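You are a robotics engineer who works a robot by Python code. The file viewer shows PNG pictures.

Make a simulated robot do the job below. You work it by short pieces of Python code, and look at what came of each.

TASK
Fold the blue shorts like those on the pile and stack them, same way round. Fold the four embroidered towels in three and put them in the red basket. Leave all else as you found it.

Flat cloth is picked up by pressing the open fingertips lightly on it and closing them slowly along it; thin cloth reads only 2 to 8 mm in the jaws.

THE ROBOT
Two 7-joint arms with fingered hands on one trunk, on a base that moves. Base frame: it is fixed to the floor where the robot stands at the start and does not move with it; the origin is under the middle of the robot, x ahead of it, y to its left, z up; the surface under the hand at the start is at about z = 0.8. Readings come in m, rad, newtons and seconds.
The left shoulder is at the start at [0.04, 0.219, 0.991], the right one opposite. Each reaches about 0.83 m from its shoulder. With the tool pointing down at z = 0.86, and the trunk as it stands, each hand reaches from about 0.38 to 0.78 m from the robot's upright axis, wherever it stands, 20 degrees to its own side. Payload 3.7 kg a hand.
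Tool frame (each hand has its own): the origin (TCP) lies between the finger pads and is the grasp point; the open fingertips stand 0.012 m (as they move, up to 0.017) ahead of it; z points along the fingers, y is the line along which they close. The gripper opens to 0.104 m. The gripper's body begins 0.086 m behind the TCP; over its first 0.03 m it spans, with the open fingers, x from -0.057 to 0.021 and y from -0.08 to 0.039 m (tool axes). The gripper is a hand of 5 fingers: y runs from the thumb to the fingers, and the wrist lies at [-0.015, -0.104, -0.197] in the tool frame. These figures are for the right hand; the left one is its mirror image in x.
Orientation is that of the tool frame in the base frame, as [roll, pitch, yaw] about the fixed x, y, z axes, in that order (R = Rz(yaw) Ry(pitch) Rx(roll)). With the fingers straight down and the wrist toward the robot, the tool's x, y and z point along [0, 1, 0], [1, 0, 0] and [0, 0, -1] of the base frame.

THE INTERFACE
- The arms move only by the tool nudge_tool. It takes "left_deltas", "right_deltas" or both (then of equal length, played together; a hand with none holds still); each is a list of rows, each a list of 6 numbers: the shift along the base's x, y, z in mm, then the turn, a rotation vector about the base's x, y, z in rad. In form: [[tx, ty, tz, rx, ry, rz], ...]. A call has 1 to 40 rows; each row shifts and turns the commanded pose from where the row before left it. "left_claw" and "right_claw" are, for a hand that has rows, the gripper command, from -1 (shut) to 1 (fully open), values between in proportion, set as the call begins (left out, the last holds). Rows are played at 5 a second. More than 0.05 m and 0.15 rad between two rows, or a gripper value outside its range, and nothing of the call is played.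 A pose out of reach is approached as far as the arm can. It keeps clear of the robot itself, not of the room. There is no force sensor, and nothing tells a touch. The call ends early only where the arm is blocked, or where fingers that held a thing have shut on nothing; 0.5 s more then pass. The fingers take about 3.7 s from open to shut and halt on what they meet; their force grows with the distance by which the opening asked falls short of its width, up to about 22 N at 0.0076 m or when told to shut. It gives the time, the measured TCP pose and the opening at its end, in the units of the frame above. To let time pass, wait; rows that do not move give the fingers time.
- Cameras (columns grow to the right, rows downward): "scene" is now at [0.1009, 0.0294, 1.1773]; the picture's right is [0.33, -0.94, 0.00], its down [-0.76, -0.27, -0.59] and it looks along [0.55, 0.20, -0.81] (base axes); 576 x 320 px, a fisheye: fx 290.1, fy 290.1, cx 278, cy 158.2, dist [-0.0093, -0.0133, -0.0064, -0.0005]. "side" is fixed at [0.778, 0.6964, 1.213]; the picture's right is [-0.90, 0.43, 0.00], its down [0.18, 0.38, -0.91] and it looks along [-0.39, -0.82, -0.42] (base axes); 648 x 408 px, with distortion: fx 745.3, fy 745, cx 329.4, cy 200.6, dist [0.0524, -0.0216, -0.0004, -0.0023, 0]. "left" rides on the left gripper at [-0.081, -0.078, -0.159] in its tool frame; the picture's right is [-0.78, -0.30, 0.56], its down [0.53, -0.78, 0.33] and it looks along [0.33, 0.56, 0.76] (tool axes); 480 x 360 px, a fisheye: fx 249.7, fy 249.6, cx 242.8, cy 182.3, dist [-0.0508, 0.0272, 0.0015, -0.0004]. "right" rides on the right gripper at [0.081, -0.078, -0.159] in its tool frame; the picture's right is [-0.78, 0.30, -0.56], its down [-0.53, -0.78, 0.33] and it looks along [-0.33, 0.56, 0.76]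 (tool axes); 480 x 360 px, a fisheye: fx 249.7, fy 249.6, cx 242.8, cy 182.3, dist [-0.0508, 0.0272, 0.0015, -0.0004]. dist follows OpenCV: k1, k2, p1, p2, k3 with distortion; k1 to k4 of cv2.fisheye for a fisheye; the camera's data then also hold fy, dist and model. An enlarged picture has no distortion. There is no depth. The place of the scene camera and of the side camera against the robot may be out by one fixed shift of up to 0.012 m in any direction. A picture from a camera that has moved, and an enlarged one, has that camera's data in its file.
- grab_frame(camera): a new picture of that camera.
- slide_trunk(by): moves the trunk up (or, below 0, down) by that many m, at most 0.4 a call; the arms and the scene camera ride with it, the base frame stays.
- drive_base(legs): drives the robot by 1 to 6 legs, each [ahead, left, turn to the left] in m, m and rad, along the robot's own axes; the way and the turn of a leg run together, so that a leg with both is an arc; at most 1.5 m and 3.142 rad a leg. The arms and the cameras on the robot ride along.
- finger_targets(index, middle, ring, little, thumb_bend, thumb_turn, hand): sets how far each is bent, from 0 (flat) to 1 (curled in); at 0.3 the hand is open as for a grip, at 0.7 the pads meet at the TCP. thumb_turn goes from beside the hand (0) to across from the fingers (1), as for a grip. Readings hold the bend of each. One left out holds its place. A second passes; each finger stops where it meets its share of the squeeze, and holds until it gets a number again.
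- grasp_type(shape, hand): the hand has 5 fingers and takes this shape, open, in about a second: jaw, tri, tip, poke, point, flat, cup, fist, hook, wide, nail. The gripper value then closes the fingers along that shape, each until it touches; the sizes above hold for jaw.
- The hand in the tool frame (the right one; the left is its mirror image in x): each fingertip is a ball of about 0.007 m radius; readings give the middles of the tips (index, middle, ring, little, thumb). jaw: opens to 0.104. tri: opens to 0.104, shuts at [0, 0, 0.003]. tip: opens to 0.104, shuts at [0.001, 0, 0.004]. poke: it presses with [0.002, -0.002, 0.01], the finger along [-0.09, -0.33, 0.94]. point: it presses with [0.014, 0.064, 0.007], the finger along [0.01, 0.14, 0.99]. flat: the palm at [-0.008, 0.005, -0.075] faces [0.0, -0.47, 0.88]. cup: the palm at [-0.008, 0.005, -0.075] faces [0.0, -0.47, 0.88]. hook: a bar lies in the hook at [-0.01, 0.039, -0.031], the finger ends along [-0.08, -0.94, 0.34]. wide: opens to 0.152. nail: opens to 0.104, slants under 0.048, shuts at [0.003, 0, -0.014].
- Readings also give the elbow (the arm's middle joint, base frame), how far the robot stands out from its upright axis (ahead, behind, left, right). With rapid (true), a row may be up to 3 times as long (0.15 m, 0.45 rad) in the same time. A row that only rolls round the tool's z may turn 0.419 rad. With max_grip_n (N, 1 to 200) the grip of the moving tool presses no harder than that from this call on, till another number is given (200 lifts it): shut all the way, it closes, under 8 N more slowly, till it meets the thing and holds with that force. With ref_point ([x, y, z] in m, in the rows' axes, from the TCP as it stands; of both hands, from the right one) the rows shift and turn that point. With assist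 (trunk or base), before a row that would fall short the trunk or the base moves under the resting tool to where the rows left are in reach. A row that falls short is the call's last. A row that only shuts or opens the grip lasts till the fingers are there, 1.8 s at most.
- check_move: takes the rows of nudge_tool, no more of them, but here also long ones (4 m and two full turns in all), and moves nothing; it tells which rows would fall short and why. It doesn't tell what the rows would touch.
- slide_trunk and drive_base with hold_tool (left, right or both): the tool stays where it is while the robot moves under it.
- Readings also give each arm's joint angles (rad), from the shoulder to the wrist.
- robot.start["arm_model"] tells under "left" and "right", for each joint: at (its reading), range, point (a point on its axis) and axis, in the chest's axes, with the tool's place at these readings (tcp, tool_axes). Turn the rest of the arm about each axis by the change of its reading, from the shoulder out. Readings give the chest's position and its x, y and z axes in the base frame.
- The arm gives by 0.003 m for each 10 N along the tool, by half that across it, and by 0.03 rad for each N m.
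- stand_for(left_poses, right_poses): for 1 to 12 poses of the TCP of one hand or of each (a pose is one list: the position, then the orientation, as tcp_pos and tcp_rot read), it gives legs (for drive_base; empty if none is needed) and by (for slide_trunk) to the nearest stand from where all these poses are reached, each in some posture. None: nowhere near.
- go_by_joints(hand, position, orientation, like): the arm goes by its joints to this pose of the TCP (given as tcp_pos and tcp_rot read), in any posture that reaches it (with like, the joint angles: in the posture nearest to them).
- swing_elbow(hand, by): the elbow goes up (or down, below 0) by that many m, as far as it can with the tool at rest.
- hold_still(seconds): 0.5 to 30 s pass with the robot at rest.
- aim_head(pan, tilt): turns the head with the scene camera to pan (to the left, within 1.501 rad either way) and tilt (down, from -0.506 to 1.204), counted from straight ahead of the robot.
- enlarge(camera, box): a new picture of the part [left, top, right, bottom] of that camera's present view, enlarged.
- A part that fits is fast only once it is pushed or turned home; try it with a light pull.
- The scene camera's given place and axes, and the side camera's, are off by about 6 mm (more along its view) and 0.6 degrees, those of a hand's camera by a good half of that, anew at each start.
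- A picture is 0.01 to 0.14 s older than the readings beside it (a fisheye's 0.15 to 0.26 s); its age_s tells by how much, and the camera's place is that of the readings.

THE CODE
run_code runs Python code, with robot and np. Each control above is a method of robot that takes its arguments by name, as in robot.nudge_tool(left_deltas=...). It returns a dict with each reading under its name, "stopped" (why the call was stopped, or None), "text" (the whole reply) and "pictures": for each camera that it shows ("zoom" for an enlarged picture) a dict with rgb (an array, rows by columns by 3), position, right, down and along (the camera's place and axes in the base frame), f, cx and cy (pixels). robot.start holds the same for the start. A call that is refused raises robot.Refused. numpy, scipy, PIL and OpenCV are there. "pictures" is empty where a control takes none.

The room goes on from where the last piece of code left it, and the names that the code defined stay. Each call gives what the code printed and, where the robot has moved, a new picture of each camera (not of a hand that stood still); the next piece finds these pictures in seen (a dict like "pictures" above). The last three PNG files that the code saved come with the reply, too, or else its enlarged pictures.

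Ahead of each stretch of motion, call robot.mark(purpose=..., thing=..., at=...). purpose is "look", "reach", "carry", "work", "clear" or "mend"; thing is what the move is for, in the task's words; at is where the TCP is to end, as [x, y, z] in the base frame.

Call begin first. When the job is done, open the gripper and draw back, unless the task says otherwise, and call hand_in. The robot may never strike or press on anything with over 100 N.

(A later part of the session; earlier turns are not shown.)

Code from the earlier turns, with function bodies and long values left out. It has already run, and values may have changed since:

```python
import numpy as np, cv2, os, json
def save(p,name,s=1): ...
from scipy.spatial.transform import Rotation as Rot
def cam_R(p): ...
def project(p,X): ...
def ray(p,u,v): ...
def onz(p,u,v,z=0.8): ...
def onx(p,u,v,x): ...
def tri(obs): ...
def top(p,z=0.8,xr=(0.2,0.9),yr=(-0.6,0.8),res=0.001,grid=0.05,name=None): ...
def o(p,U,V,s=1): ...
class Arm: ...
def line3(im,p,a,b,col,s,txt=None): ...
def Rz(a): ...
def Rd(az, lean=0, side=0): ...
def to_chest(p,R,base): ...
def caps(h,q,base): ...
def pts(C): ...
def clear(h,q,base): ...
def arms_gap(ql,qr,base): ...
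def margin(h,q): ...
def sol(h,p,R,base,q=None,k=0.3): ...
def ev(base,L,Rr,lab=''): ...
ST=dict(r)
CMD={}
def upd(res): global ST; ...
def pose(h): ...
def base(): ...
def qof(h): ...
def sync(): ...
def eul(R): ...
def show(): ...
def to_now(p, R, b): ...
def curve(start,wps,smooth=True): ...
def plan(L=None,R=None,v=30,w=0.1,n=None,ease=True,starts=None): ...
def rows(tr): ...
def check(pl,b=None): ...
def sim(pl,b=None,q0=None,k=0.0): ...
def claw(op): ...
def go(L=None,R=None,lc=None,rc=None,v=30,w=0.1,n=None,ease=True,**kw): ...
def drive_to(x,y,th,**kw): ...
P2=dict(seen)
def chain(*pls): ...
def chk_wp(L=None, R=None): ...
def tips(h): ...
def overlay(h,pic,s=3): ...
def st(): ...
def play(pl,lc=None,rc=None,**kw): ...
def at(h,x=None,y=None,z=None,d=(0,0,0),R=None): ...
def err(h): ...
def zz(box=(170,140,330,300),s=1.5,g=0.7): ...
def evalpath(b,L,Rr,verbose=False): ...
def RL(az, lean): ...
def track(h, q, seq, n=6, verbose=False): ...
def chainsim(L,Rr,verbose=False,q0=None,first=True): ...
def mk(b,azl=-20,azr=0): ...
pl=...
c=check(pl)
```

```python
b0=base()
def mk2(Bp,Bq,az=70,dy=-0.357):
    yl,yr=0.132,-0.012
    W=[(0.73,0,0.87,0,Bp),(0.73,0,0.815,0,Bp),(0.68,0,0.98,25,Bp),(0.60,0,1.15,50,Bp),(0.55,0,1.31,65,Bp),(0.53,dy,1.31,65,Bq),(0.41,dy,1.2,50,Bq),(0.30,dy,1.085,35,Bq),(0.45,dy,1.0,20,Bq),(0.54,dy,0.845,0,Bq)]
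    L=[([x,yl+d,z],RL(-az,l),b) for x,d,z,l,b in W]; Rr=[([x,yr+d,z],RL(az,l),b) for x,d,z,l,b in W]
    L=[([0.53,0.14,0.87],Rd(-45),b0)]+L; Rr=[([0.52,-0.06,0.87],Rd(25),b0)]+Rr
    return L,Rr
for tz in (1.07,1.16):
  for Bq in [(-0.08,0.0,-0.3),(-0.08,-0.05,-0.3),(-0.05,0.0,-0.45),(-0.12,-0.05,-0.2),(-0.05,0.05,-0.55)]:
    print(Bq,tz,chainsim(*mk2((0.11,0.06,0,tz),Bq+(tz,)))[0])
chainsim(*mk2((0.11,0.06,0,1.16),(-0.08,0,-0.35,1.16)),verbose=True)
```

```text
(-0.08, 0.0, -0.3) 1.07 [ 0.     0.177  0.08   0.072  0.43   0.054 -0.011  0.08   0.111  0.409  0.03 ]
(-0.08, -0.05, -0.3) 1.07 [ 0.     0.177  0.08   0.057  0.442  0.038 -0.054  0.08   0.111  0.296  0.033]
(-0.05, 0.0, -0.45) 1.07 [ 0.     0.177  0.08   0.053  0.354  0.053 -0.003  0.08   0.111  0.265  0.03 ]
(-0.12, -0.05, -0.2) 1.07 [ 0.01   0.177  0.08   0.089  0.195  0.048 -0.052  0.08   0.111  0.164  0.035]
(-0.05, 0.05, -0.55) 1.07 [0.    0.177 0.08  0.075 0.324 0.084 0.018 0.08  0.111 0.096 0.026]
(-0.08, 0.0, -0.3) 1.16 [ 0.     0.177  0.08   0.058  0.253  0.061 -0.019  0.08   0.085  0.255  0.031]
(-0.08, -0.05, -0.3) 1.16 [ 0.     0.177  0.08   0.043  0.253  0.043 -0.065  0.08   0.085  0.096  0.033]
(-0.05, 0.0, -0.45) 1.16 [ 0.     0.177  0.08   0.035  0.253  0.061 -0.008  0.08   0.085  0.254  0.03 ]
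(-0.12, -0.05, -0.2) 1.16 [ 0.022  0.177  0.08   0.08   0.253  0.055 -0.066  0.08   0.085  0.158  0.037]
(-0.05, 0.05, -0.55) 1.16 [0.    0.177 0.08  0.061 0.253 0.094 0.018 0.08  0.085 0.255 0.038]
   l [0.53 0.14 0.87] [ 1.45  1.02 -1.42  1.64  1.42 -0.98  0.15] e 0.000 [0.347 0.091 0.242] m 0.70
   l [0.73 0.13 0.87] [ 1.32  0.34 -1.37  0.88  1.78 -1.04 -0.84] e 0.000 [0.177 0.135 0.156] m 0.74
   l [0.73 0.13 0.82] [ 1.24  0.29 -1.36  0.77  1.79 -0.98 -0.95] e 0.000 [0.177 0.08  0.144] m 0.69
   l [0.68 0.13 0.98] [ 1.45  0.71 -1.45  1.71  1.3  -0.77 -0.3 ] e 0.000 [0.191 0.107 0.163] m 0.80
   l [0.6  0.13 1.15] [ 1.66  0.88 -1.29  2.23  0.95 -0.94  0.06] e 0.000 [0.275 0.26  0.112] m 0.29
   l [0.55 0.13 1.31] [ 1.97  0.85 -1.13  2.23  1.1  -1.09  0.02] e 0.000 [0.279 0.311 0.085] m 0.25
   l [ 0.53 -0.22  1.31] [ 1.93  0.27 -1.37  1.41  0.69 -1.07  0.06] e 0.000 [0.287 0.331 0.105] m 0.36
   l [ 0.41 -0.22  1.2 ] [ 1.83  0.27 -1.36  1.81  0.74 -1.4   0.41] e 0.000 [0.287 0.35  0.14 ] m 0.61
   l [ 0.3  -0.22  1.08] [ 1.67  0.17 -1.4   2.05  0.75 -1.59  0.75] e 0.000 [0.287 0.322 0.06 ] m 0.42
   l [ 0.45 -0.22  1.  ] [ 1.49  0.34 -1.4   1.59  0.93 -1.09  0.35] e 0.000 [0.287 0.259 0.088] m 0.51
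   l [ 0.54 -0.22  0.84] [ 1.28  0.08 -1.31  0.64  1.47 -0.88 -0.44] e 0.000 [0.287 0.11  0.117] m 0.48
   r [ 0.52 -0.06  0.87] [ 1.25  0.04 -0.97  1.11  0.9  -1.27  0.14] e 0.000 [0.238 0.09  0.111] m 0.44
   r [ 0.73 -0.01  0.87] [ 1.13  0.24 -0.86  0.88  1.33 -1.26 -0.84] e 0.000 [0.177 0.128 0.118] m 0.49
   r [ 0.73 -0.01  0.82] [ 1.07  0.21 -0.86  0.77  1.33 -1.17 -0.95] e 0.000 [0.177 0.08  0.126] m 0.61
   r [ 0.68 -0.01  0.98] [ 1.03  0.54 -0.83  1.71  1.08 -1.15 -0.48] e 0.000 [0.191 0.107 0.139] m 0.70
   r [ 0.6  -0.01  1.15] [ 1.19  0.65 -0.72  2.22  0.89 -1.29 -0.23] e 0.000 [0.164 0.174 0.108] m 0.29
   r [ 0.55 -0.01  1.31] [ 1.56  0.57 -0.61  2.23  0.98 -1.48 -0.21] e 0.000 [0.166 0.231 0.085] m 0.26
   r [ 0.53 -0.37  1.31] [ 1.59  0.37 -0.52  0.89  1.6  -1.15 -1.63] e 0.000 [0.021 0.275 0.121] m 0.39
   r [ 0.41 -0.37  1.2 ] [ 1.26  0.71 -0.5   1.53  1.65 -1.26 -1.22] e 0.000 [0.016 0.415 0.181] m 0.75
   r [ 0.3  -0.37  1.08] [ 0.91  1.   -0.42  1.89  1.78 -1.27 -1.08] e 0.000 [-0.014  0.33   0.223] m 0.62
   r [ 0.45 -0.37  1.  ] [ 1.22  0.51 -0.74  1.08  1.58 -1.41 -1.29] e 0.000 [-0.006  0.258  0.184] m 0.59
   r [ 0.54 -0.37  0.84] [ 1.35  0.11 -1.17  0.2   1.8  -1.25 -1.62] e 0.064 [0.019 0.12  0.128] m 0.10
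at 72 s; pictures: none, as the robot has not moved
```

```python
def mk2(Bp,Bq,az=70,azl=-65,azr=50,dy=-0.357,l1=35):
    yl,yr=0.132,-0.012
    W=[(0.73,0,0.87,0,Bp,0),(0.73,0,0.815,0,Bp,0),(0.68,0,0.98,25,Bp,.3),(0.60,0,1.15,45,Bp,.6),(0.55,0,1.31,60,Bp,1),(0.53,dy,1.31,60,Bq,1),(0.41,dy,1.2,45,Bq,1),(0.305,dy,1.085,l1,Bq,1),(0.45,dy,1.0,20,Bq,1),(0.54,dy,0.845,10,Bq,1)]
    L=[([x,yl+d,z],RL(-az*(1-f)+azl*f,l),b) for x,d,z,l,b,f in W]; Rr=[([x,yr+d,z],RL(az*(1-f)+azr*f,l),b) for x,d,z,l,b,f in W]
    L=[([0.53,0.14,0.87],Rd(-45),b0)]+L; Rr=[([0.52,-0.06,0.87],Rd(25),b0)]+Rr
    return L,Rr
for tz in (1.12,):
  for Bq in [(-0.03,0.03,-0.3),(-0.03,0.05,-0.4),(0,0.05,-0.3),(-0.05,0.06,-0.35),(-0.02,0.08,-0.4),(0.0,0.08,-0.3),(-0.02,0.08,-0.5)]:
    for l1 in (35,20): print(Bq,tz,l1,chainsim(*mk2((0.11,0.06,0,tz),Bq+(tz,),l1=l1))[0])
```

```text
(-0.03, 0.03, -0.3) 1.12 35 [0.    0.177 0.08  0.02  0.359 0.    0.009 0.08  0.097 0.307 0.038]
(-0.03, 0.03, -0.3) 1.12 20 [0.    0.177 0.08  0.06  0.372 0.    0.005 0.08  0.097 0.307 0.038]
(-0.03, 0.05, -0.4) 1.12 35 [0.    0.177 0.08  0.035 0.34  0.001 0.03  0.08  0.097 0.096 0.038]
(-0.03, 0.05, -0.4) 1.12 20 [0.    0.177 0.08  0.073 0.372 0.001 0.03  0.08  0.097 0.096 0.038]
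(0, 0.05, -0.3) 1.12 35 [ 0.     0.177  0.08  -0.003  0.252  0.     0.028  0.08   0.097  0.307  0.038]
(0, 0.05, -0.3) 1.12 20 [0.    0.177 0.08  0.039 0.312 0.    0.022 0.08  0.097 0.307 0.038]
(-0.05, 0.06, -0.35) 1.12 35 [0.    0.177 0.08  0.052 0.359 0.011 0.03  0.08  0.097 0.22  0.038]
(-0.05, 0.06, -0.35) 1.12 20 [0.    0.177 0.08  0.09  0.372 0.011 0.03  0.08  0.097 0.22  0.038]
(-0.02, 0.08, -0.4) 1.12 35 [0.    0.177 0.08  0.037 0.298 0.006 0.03  0.08  0.097 0.043 0.038]
(-0.02, 0.08, -0.4) 1.12 20 [0.    0.177 0.08  0.075 0.354 0.006 0.03  0.08  0.097 0.043 0.038]
(0.0, 0.08, -0.3) 1.12 35 [0.    0.177 0.08  0.007 0.178 0.    0.03  0.08  0.097 0.307 0.038]
(0.0, 0.08, -0.3) 1.12 20 [0.    0.177 0.08  0.047 0.232 0.    0.03  0.08  0.097 0.307 0.038]
(-0.02, 0.08, -0.5) 1.12 35 [0.    0.177 0.08  0.047 0.29  0.022 0.03  0.08  0.097 0.177 0.038]
(-0.02, 0.08, -0.5) 1.12 20 [0.    0.177 0.08  0.084 0.371 0.022 0.03  0.08  0.097 0.177 0.038]
at 72 s; pictures: none, as the robot has not moved
```

```python
def ony(p,u,v,y):
    r=ray(p,u,v); return p['position']+r*(y-p['position'][1])/r[1]
for yy in (-0.1,0.1): print([ony(P2['side'],u,v,yy) for u,v in [(549,125),(572,142),(600,175),(645,218)]])
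Bp=(0.11,0.06,0.0,1.12); Bq=(-0.01,0.06,-0.32,1.12)
robot.mark(purpose='reach',thing='blue shorts',at=[0.73,0.135,0.87])
bb=(b0[0],b0[1],b0[2],1.12); 
Lp=to_now([0.72,0.145,0.875],Rd(-70),Bp); Rp=to_now([0.72,-0.025,0.875],Rd(70),Bp); print(Lp[0],Rp[0])
```

```text
[array([ 0.044 , -0.1   ,  0.8559]), array([-0.0049, -0.1   ,  0.8217]), array([-0.0729, -0.1   ,  0.7556]), array([-0.1917, -0.1   ,  0.6553])]
[array([0.2283, 0.1   , 0.9455]), array([0.1917, 0.1   , 0.9199]), array([0.1408, 0.1   , 0.8705]), array([0.0519, 0.1   , 0.7953])]
[ 0.5305 -0.0459  0.8258] [ 0.481  -0.2086  0.8258]
at 72 s; pictures: none, as the robot has not moved
```

```python
Bp=(0.11,0.06,0.0,1.071); Bq=(-0.01,0.06,-0.32,1.071)
print(chainsim(*mk2(Bp,Bq,l1=20))[0])
Lp=to_now([0.715,0.15,0.88],Rd(-70),Bp); Rp=to_now([0.715,-0.03,0.88],Rd(70),Bp)
pl=plan(L=[at('left',z=0.85),((CMD['left'][0]+Lp[0])/2*[1,1,0]+[0,0,0.88],Rd(-55)),Lp],R=[at('right',z=0.85),((CMD['right'][0]+Rp[0])/2*[1,1,0]+[0,0,0.88],Rd(24)),Rp],v=30,w=0.12)
c=check(pl); print(c); sim(pl)
if 'every row' in c:
    play(pl,lc=0.05,rc=0.05); drive_to(*Bp[:3]); show()
    upd(robot.aim_head(pan=0.0,tilt=0.7))
```

```text
[0.    0.177 0.08  0.079 0.325 0.    0.03  0.08  0.111 0.361 0.038]
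every row is in reach
 sim left maxerr 0.000 minclr(wall,tab,chest) [0.361 0.082 0.177] margin 0.67 qend [ 1.46  0.45 -1.32  1.07  1.78 -1.18 -0.68]
 sim right maxerr 0.000 minclr(wall,tab,chest) [0.162 0.081 0.108] margin 0.48 qend [ 1.24  0.33 -0.81  1.07  1.36 -1.43 -0.68]
 gap 0.018
t 77.6 base [ 0.111  0.063 -0.002  1.071] out [0.68, 0.39, 0.42, 0.39]
left [0.7155 0.1487 0.8798] cmd-d [0. 0. 0.] az -70 z [ 0.  0. -1.] open 0.05 q [ 1.46  0.46 -1.32  1.09  1.77 -1.18 -0.66] elb [0.4419, 0.403, 1.0438] clr [0.193 0.148 0.178]
right [ 0.714  -0.0321  0.8799] cmd-d [0. 0. 0.] az 70 z [ 0.  0. -1.] open 0.0486 q [ 1.23  0.35 -0.81  1.1   1.37 -1.44 -0.67] elb [0.437, -0.253, 0.984] clr [0.194 0.124 0.16 ]
at 79 s; pictures: scene, right, left, side
```

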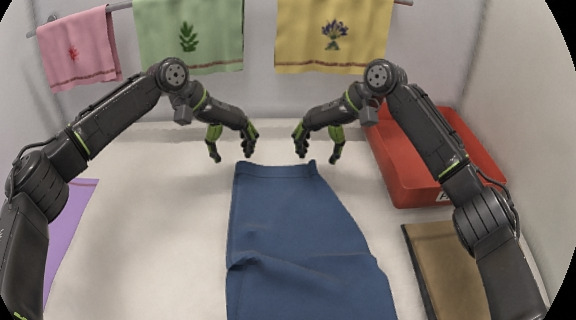

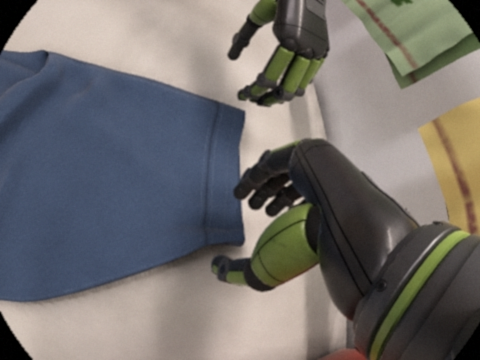

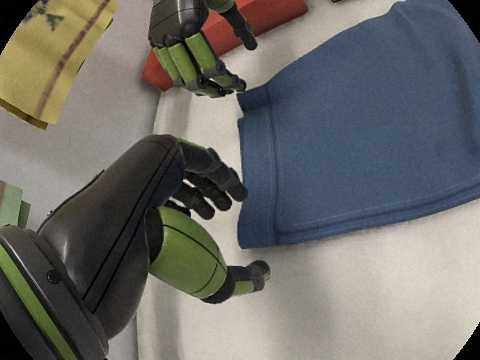

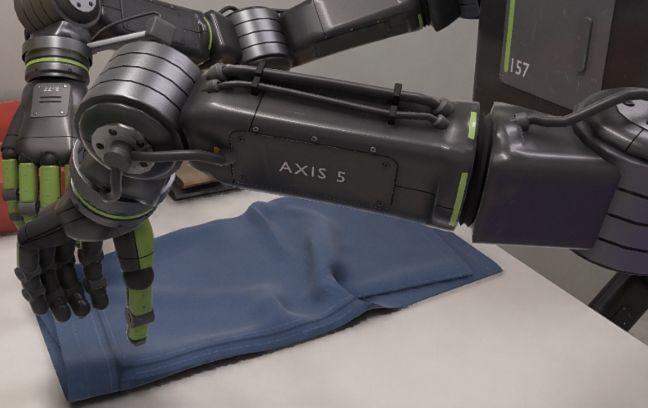

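```python
P9=dict(seen)
Z9={h:robot.enlarge(camera=h,box=[160,80,320,290])['pictures']['zoom'] for h in ('left','right')}
a=[top(Z9[k],z=0.808,xr=(0.6,0.82),yr=(-0.1,0.22),res=0.0004,grid=0.02) for k in ('left','right')]
save(np.clip((np.hstack(a)/255.)**0.7*255,0,255).astype(np.uint8),'a.png')
save(np.clip((np.hstack([Z9[h]['rgb'] for h in Z9])/255.)**0.7*255,0,255).astype(np.uint8),'b.png',1.7)
Z9s=robot.enlarge(camera='scene',box=[220,130,350,230])['pictures']['zoom']; save(Z9s,'c.png',2)
```

```text
at 79 s; pictures: a.png, b.png, c.png
```

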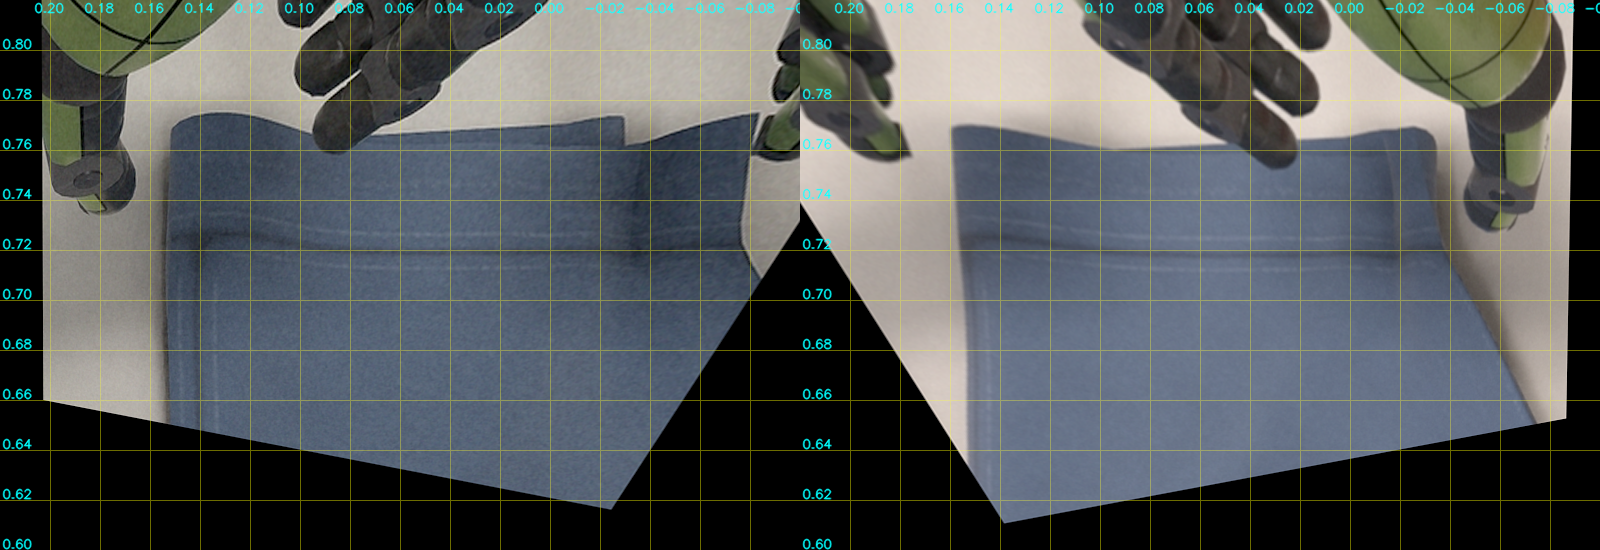

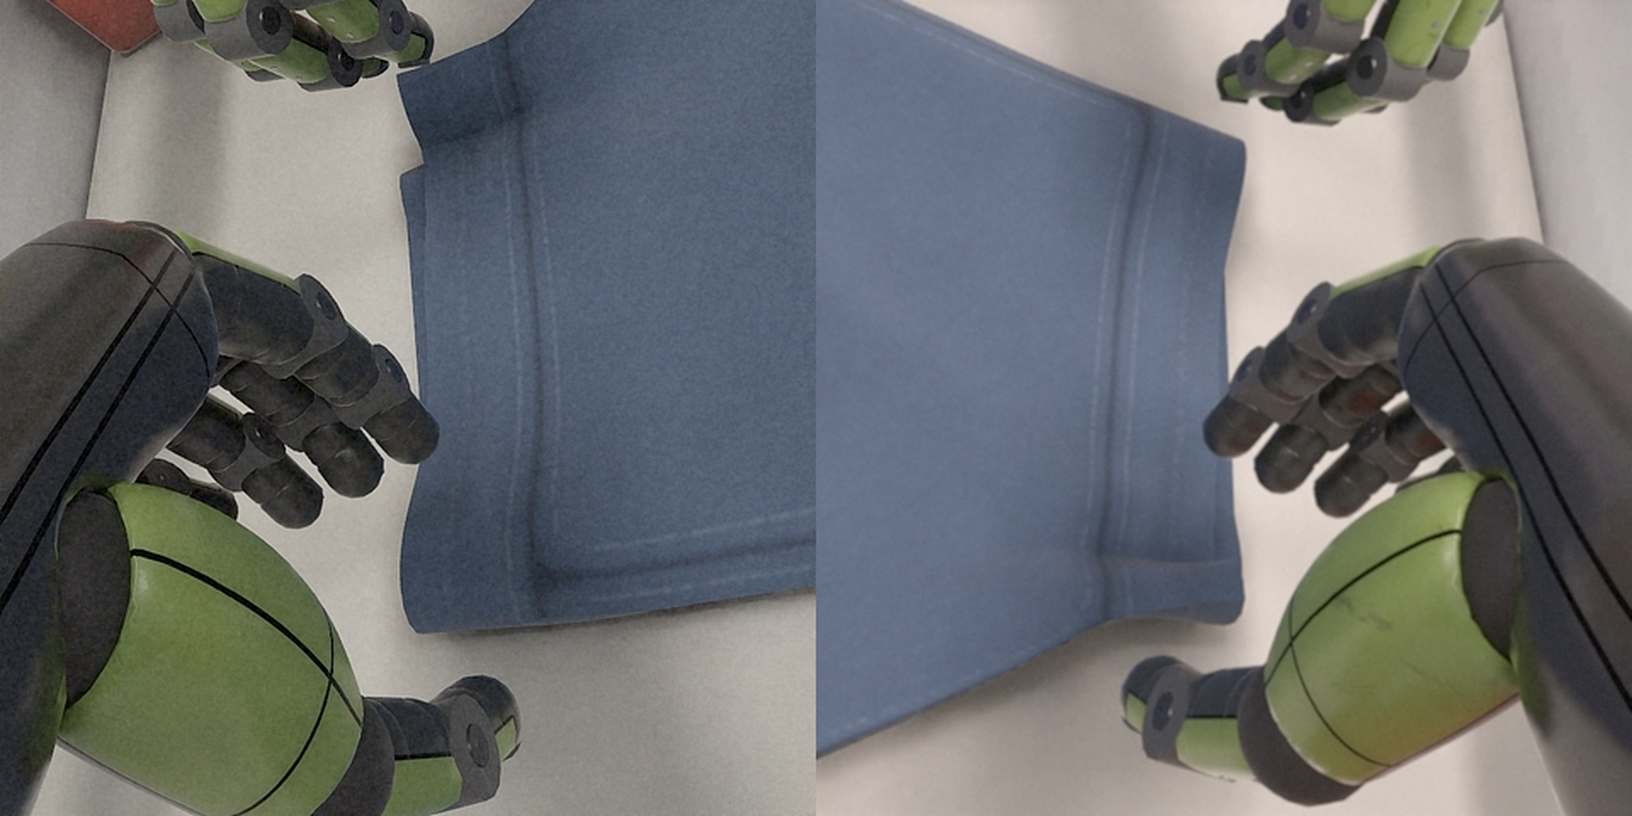

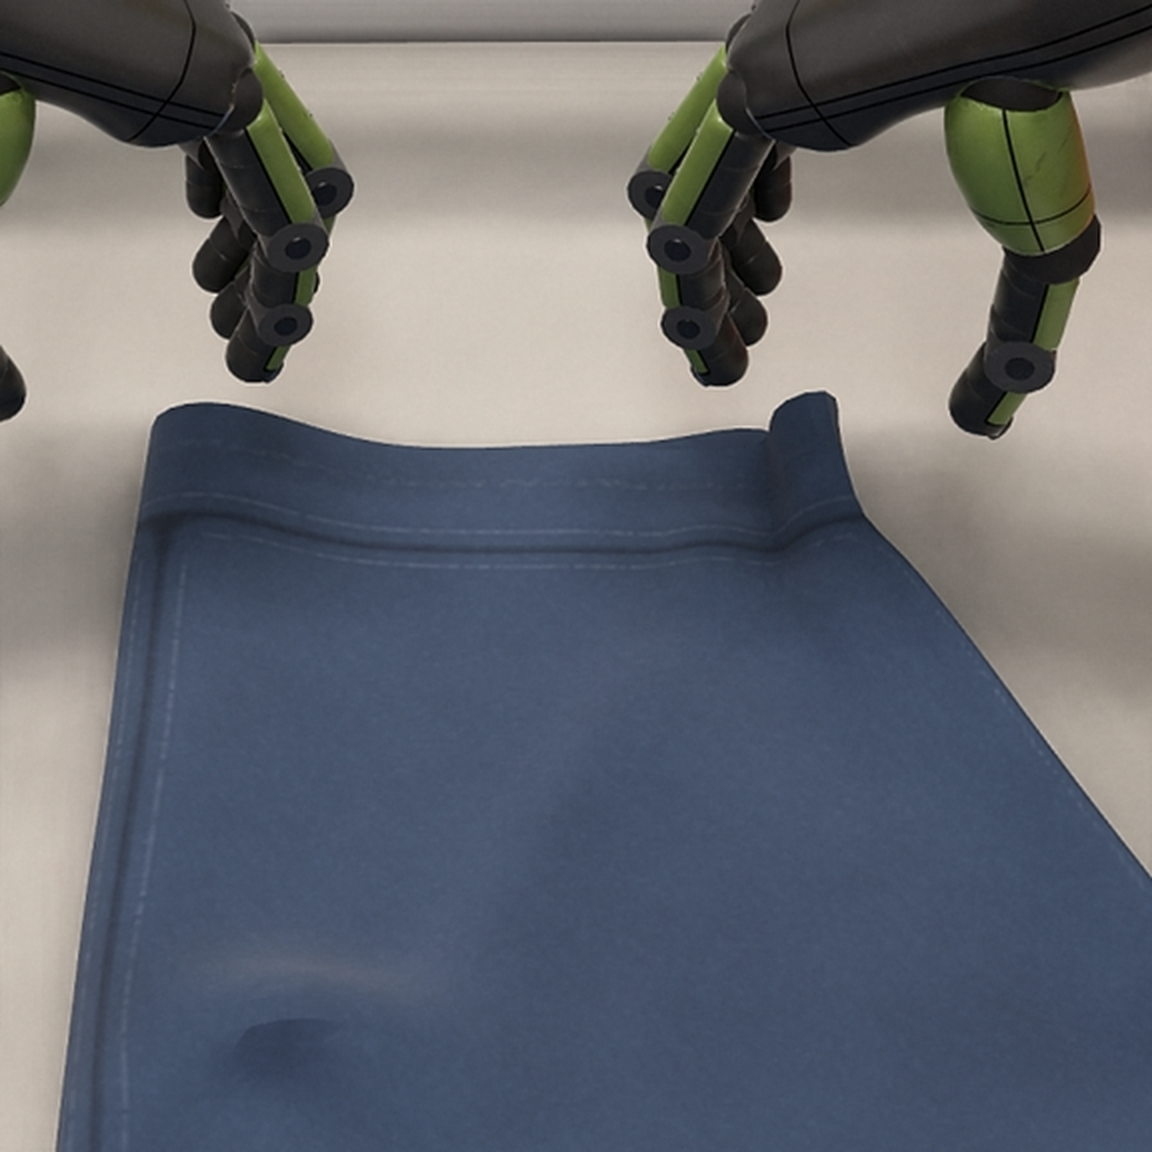

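```python
robot.mark(purpose='reach',thing='blue shorts',at=[0.733,0.137,0.814])
RLh,RRh=Rd(-78,5),Rd(78,6)
pl=plan(L=[([0.733,0.136,0.845],RLh),([0.733,0.136,0.8135],RLh)],R=[([0.735,-0.016,0.845],RRh),([0.735,-0.016,0.8115],RRh)],v=16)
c=check(pl); print(c); sim(pl)
print(chk_wp(L=[([0.733,0.136,0.8135],RLh,base()),([0.733,0.132,0.8135],RLh,base())],R=[([0.735,-0.016,0.8115],RRh,base()),([0.739,0.012,0.8115],RRh,base())]))
if 'every row' in c:
    play(pl,lc=0.048,rc=0.062); st(); zz()
```

```text
every row is in reach
 sim left maxerr 0.000 minclr(wall,tab,chest) [0.178 0.075 0.156] margin 0.73 qend [ 1.33  0.33 -1.26  0.8   1.87 -1.16 -1.05]
 sim right maxerr 0.000 minclr(wall,tab,chest) [0.176 0.072 0.14 ] margin 0.57 qend [ 1.18  0.24 -0.78  0.78  1.45 -1.34 -1.07]
 gap 0.053
every row is in reach
t 80.3 left z 0.8163 d [-0.1 -0.1  2.8] rot [-0.002 -0.002  0.002] op 0.0486 tipz [0.004, 0.0027, 0.0003, -0.0118, 0.0031]
 right z 0.8149 d [-0.2  0.7  3.4] rot [-0.006 -0.002 -0.004] op 0.0602 tipz [0.0039, 0.0045, -0.0001, -0.0122, 0.003]
at 80 s; pictures: scene, right, left, side, a.png
```

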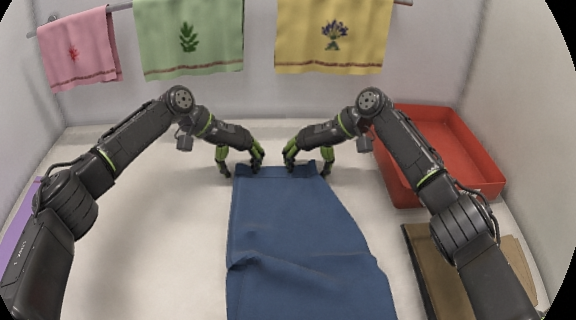

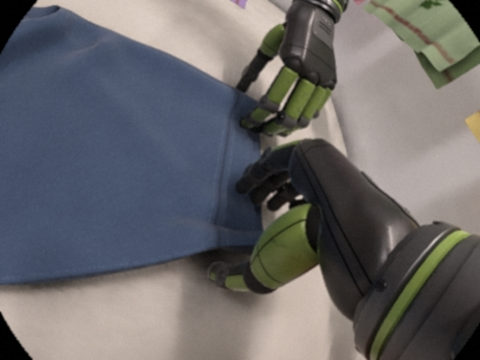

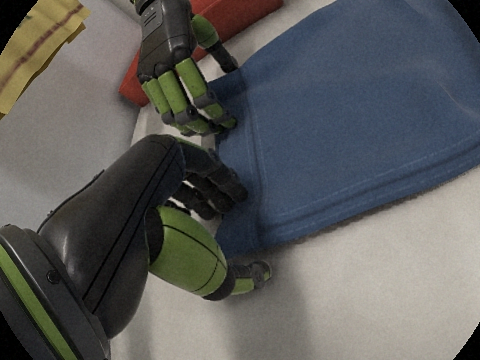

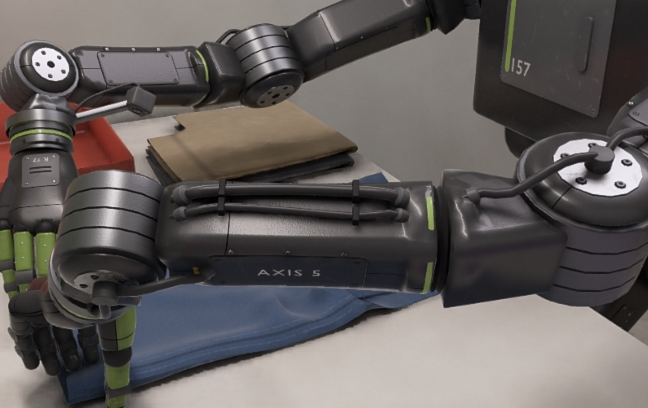

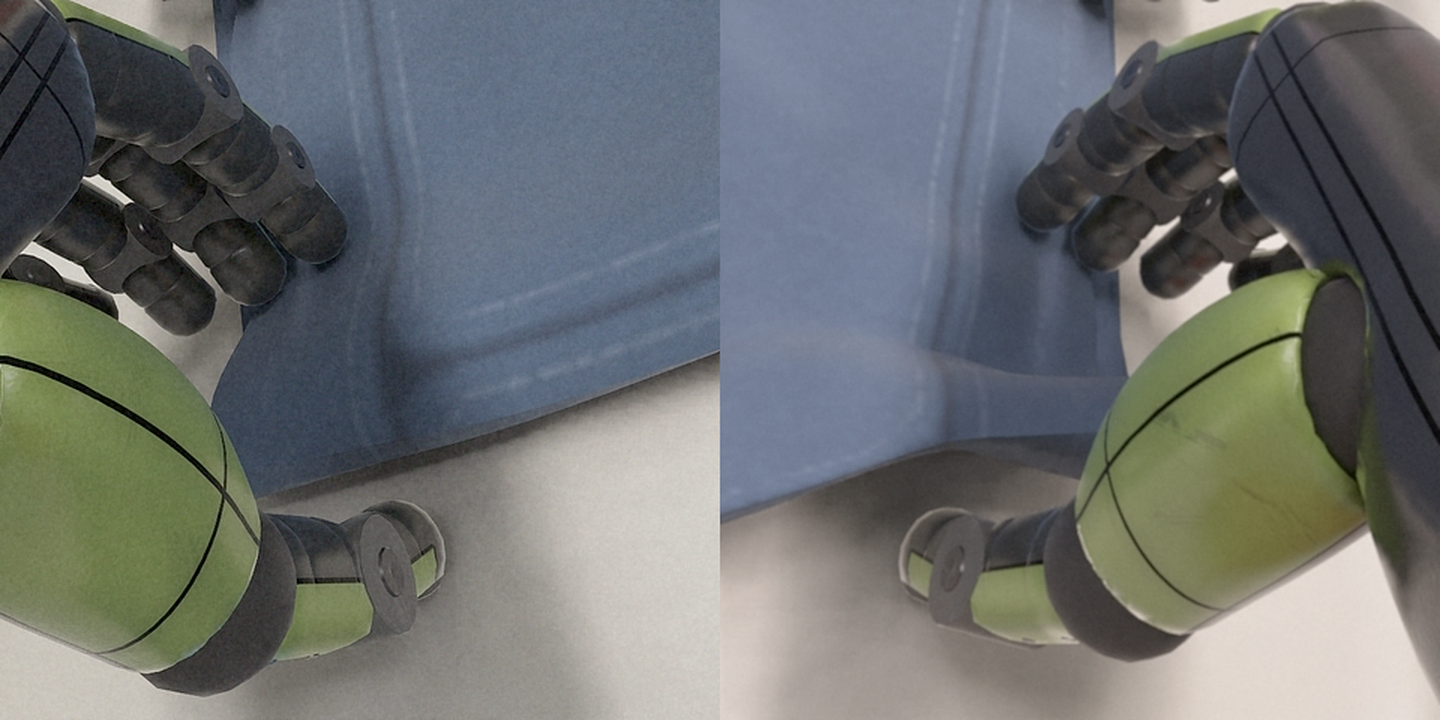

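```python
go(L=[([0.7345,0.127,0.8135],RLh)],R=[([0.739,0.009,0.8118],RRh)],n=12,lc=0,rc=0,ease=False); st(); print(ST['left_fingertips'],ST['right_fingertips'])
zz()
save(robot.enlarge(camera='scene',box=[220,130,350,230])['pictures']['zoom'],'c.png',2)
```

```text
t 83.3 left z 0.8167 d [ 0.1 -1.8  3.2] rot [-0.007 -0.003 -0.   ] op 0.0059 tipz [0.0032, 0.004, -0.0004, -0.0117, 0.0018]
 right z 0.8148 d [0.  2.6 3. ] rot [ 0.006 -0.005 -0.002] op 0.0042 tipz [0.0027, 0.0025, 0.0009, -0.0118, 0.002]

[[-0.0062, 0.0177, 0.0032], [0.0111, 0.0143, 0.004], [0.0264, 0.0098, -0.0004], [0.0421, 0.0111, -0.0117], [-0.0001, -0.0008, 0.0018]] [[0.0062, -0.0031, 0.0027], [-0.0118, -0.0002, 0.0025], [-0.0282, 0.0001, 0.0009], [-0.0431, 0.0015, -0.0118], [0.0007, -0.0203, 0.002]]
at 84 s; pictures: scene, right, left, side, a.png, c.png
```

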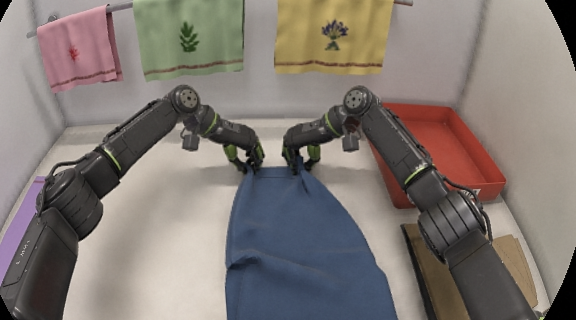

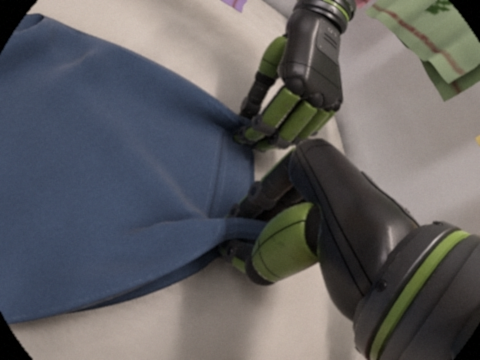

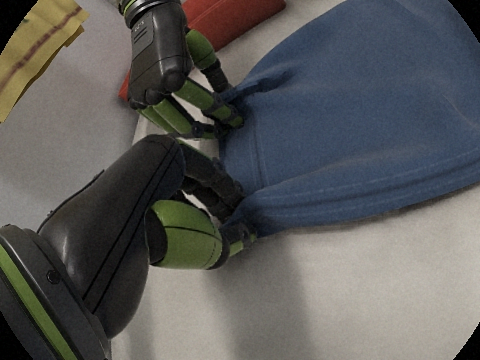

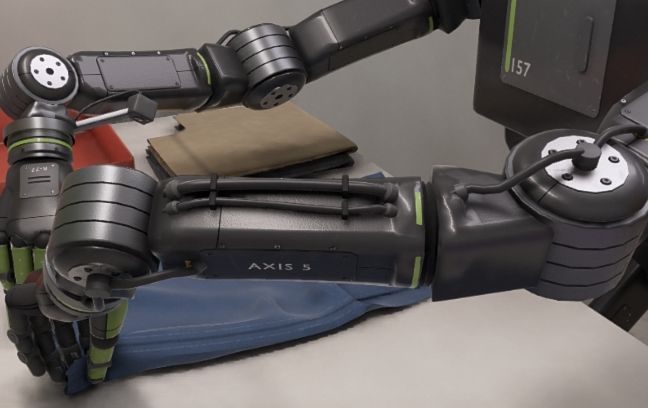

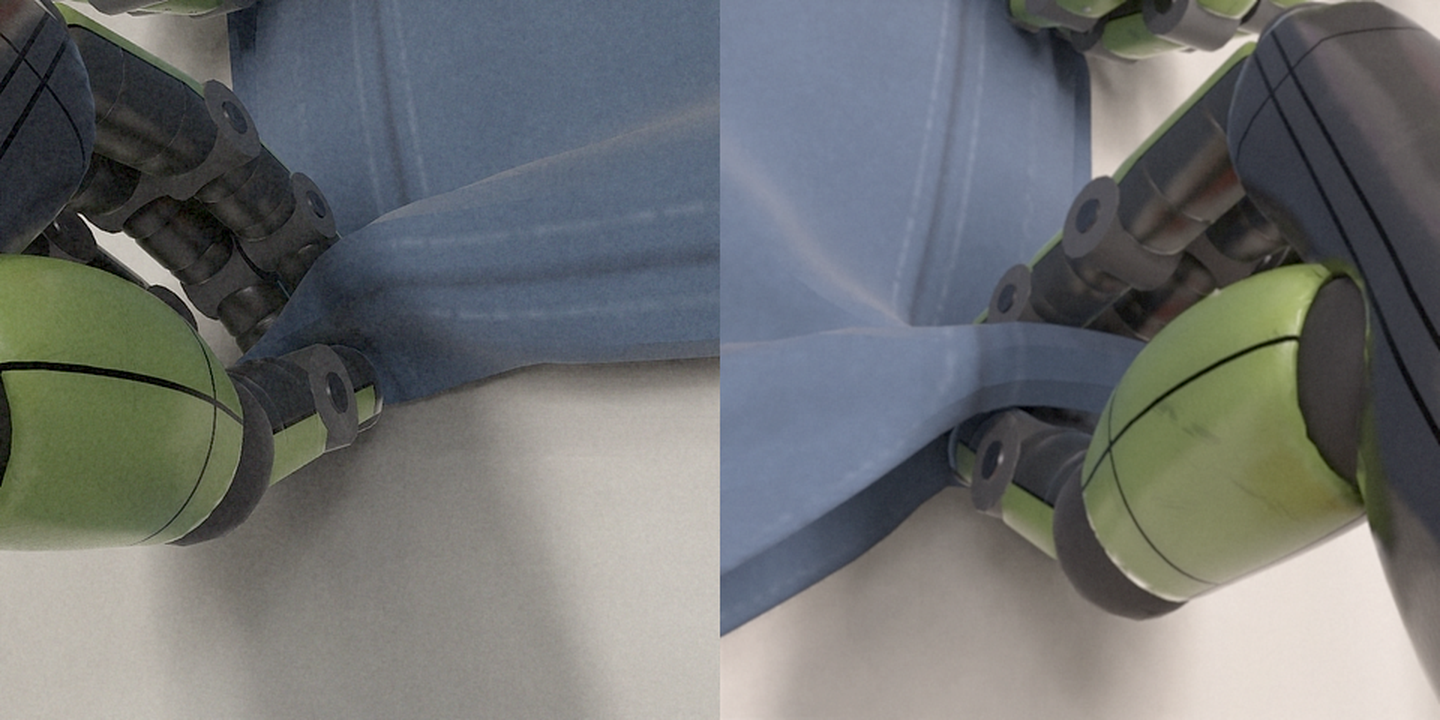

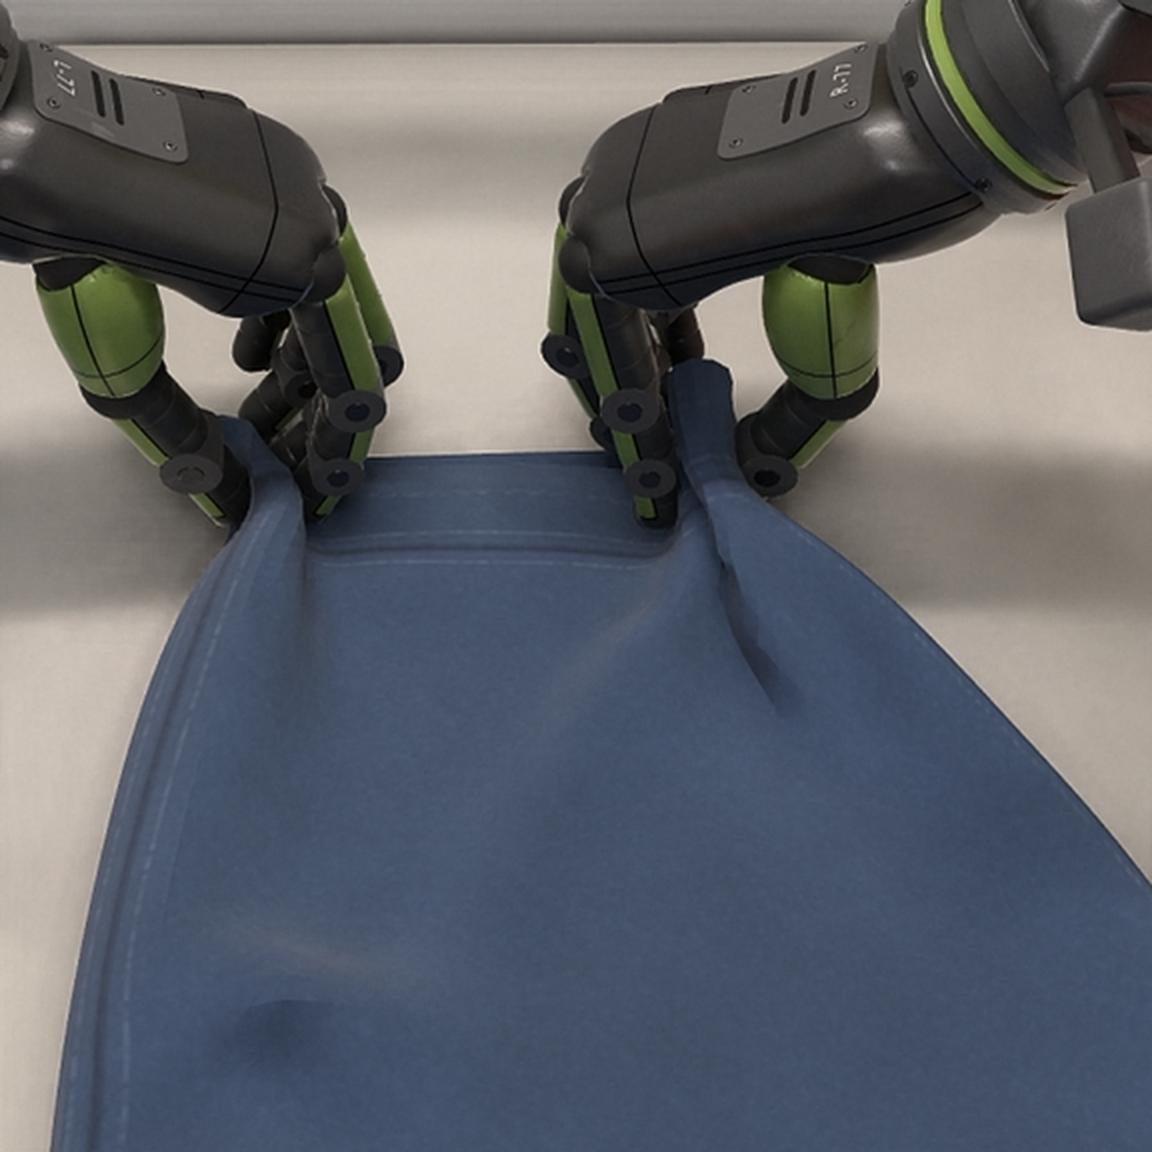

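```python
robot.mark(purpose='carry',thing='blue shorts',at=[0.54,-0.23,0.85])
yl,yr=0.127,0.009
pl=plan(L=[([0.733,yl,0.84],RL(-77,3)),([0.69,yl,0.95],RL(-75,22))],R=[([0.737,yr,0.84],RL(77,3)),([0.694,yr,0.95],RL(72,22))],v=20)
c=check(pl); print(c); sim(pl)
if 'every row' in c: play(pl); st()
```

```text
every row is in reach
 sim left maxerr 0.000 minclr(wall,tab,chest) [0.176 0.075 0.151] margin 0.70 qend [ 1.51  0.62 -1.3   1.56  1.51 -0.98 -0.5 ]
 sim right maxerr 0.000 minclr(wall,tab,chest) [0.172 0.072 0.13 ] margin 0.57 qend [ 1.19  0.43 -0.8   1.56  1.16 -1.3  -0.51]
 gap 0.007
t 86.0 left z 0.9492 d [-0.5 -1.7 -0.8] rot [-0.002  0.004 -0.005] op 0.0053 tipz [0.0038, 0.0048, -0.0004, -0.0117, 0.0018]
 right z 0.9486 d [-1.   1.5 -1.4] rot [ 0.001 -0.     0.001] op 0.0 tipz [0.0031, 0.0046, 0.0009, -0.0118, 0.0022]
at 86 s; pictures: scene, right, left, side
```

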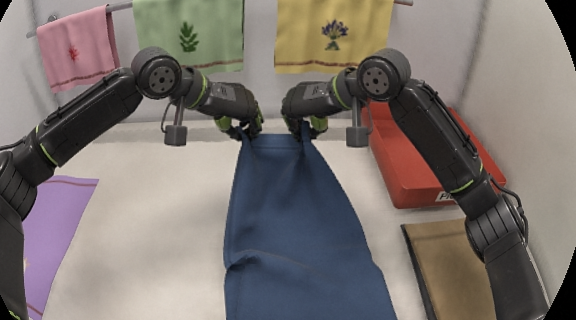

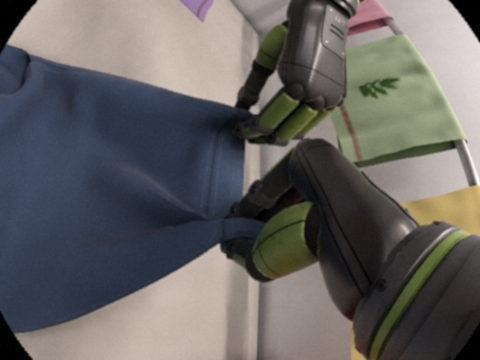

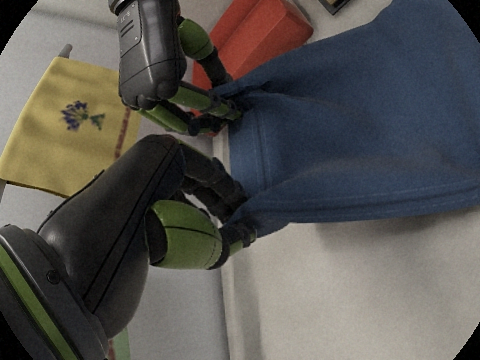

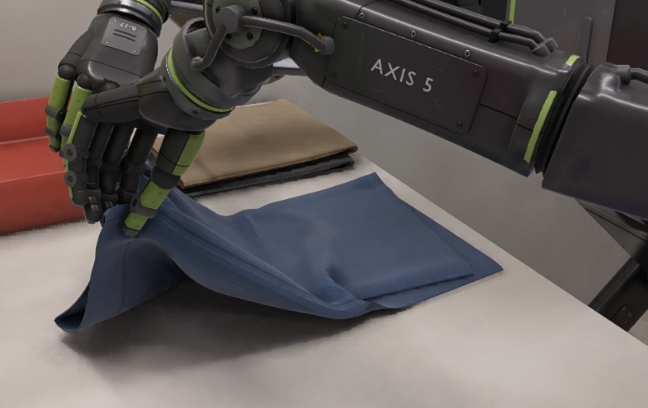

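```python
P10=dict(seen)
Z10=robot.enlarge(camera='side',box=[30,150,330,370])['pictures']['zoom']; save(np.clip((Z10['rgb']/255.)**0.7*255,0,255).astype(np.uint8),'a.png',2)
print(ST['left_fingertips'],ST['right_fingertips'])
for u,v in [(55,321),(76,331)]: print([onz(P10['side'],u,v,z) for z in (0.802,0.82,0.84)])
```

```text
[[-0.0062, 0.0177, 0.0038], [0.0097, 0.0131, 0.0048], [0.0264, 0.0098, -0.0004], [0.0421, 0.0111, -0.0117], [-0.0006, -0.0016, 0.0018]] [[0.006, 0.0008, 0.0031], [-0.0127, 0.0003, 0.0046], [-0.0282, 0.0001, 0.0009], [-0.0431, 0.0015, -0.0118], [-0.0001, -0.0153, 0.0022]]
[array([0.7543, 0.0306, 0.802 ]), array([0.7553, 0.0597, 0.82  ]), array([0.7565, 0.0921, 0.84  ])]
[array([0.7388, 0.0567, 0.802 ]), array([0.7405, 0.0847, 0.82  ]), array([0.7424, 0.1159, 0.84  ])]
at 86 s; pictures: a.png
```

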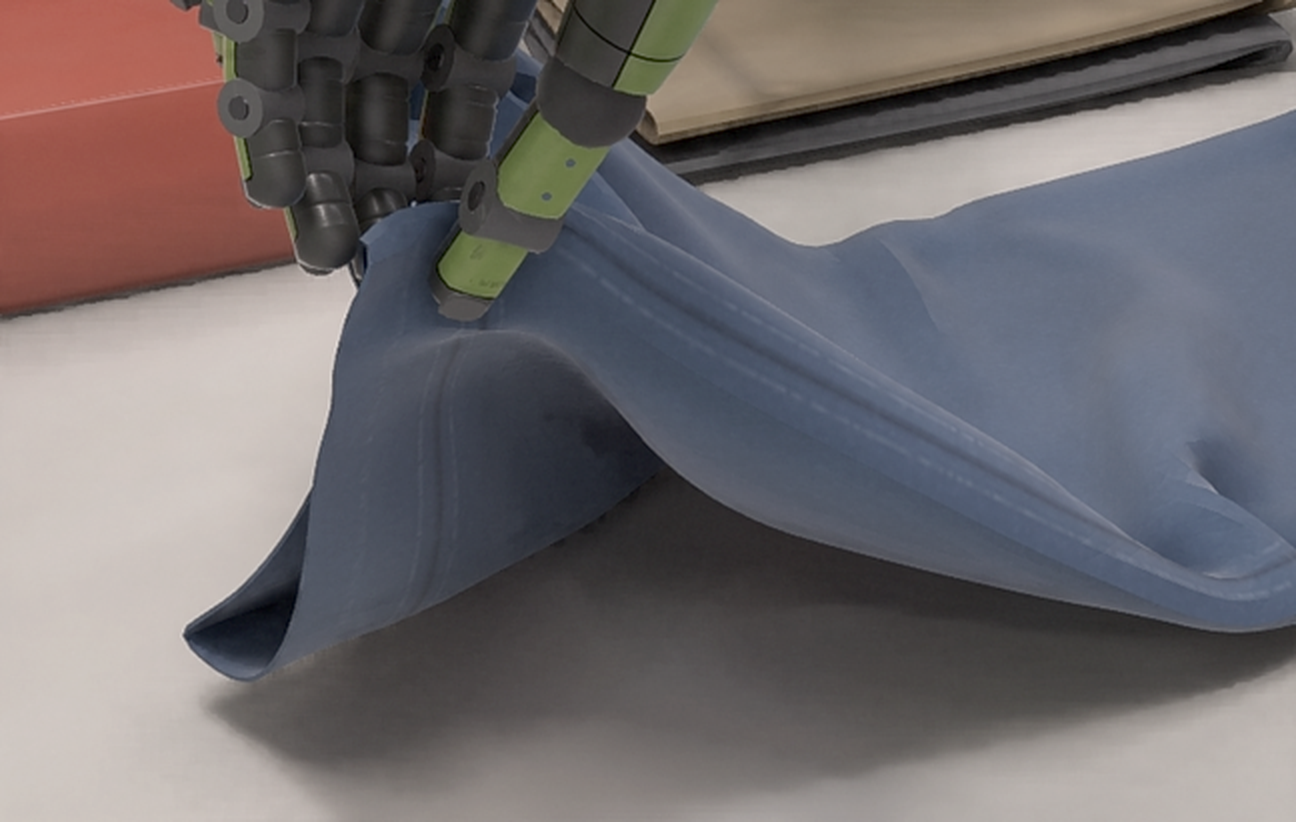

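```python
robot.mark(purpose='mend',thing='blue shorts',at=[0.72,-0.03,0.92])
pl=plan(R=[([0.70,0.016,0.925],RL(68,18))],n=5,ease=False); print(check(pl)); play(pl,rc=0.065)
def RS(az,tilt,lean=0):   # yaw, lean about tool x, then tilt about base x (fingers point left for tilt>0)
    return Rot.from_euler('x',tilt,degrees=True).as_matrix()@Rd(az,lean)
pl=plan(R=[([0.705,-0.01,0.945],RS(50,10,5)),([0.715,-0.035,0.93],RS(25,30))],v=25,w=0.12); c=check(pl); print(c); sim(pl)
if 'every row' in c: play(pl); st()
```

```text
every row is in reach
every row is in reach
 sim right maxerr 0.000 minclr(wall,tab,chest) [0.19  0.07  0.164] margin 0.70 qend [ 0.99  0.49 -0.57  1.48  1.19 -1.19  0.28]
t 91.3 left z 0.9494 d [-0.5 -1.1 -0.6] rot [ 0.001  0.004 -0.003] op 0.0053 tipz [0.003, 0.0048, -0.0004, -0.0117, 0.0025]
 right z 0.9291 d [-1.2  0.6 -0.9] rot [-0.001 -0.004  0.001] op 0.0648 tipz [0.0042, 0.0041, 0.0, -0.0121, 0.0035]
at 91 s; pictures: scene, right, side
```

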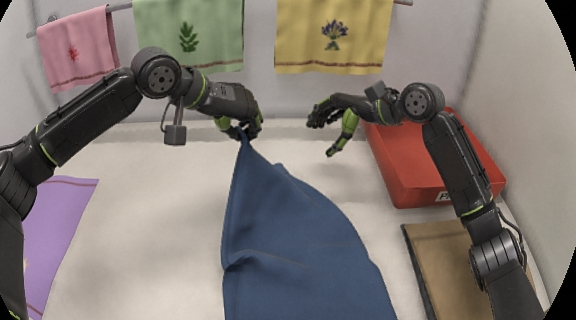

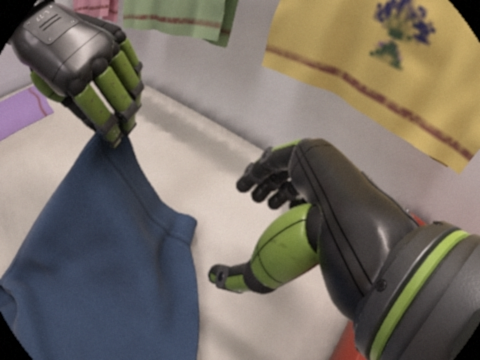

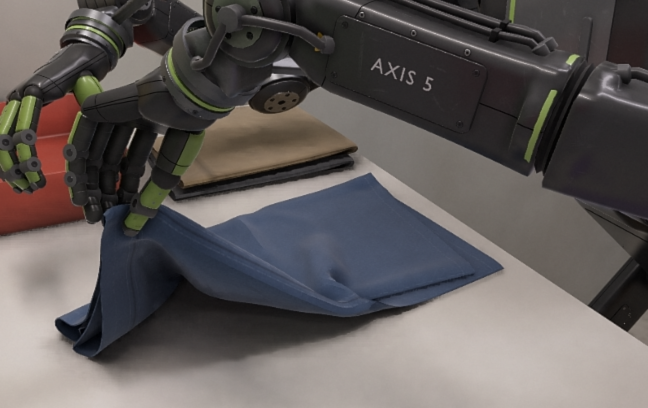

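```python
def gam(im,g=0.7): return np.clip((im/255.)**g*255,0,255).astype(np.uint8)
Z11d=robot.enlarge(camera='side',box=[20,190,260,380])['pictures']['zoom']; save(gam(Z11d['rgb']),'a.png',2)
Z11r=robot.enlarge(camera='right',box=[70,110,250,290])['pictures']['zoom']; save(gam(Z11r['rgb']),'b.png',2)
Z11s=robot.enlarge(camera='scene',box=[210,110,350,230])['pictures']['zoom']; save(gam(Z11s['rgb']),'c.png',2)
show()
```

```text
t 91.3 base [ 0.111  0.063 -0.002  1.071] out [0.68, 0.39, 0.46, 0.43]
left [0.6895 0.1259 0.9494] cmd-d [-0.5 -1.1 -0.6] az -76 z [ 0.37  0.   -0.93] open 0.0053 q [ 1.52  0.63 -1.31  1.57  1.51 -0.98 -0.49] elb [0.4189, 0.45, 1.0631] clr [0.248 0.204 0.202]
right [ 0.7138 -0.0344  0.9291] cmd-d [-1.2  0.6 -0.9] az 22 z [ 0.    0.5  -0.87] open 0.0648 q [ 0.99  0.49 -0.56  1.49  1.18 -1.19  0.28] elb [0.3928, -0.297, 0.929] clr [0.192 0.07  0.173]
at 91 s; pictures: a.png, b.png, c.png
```

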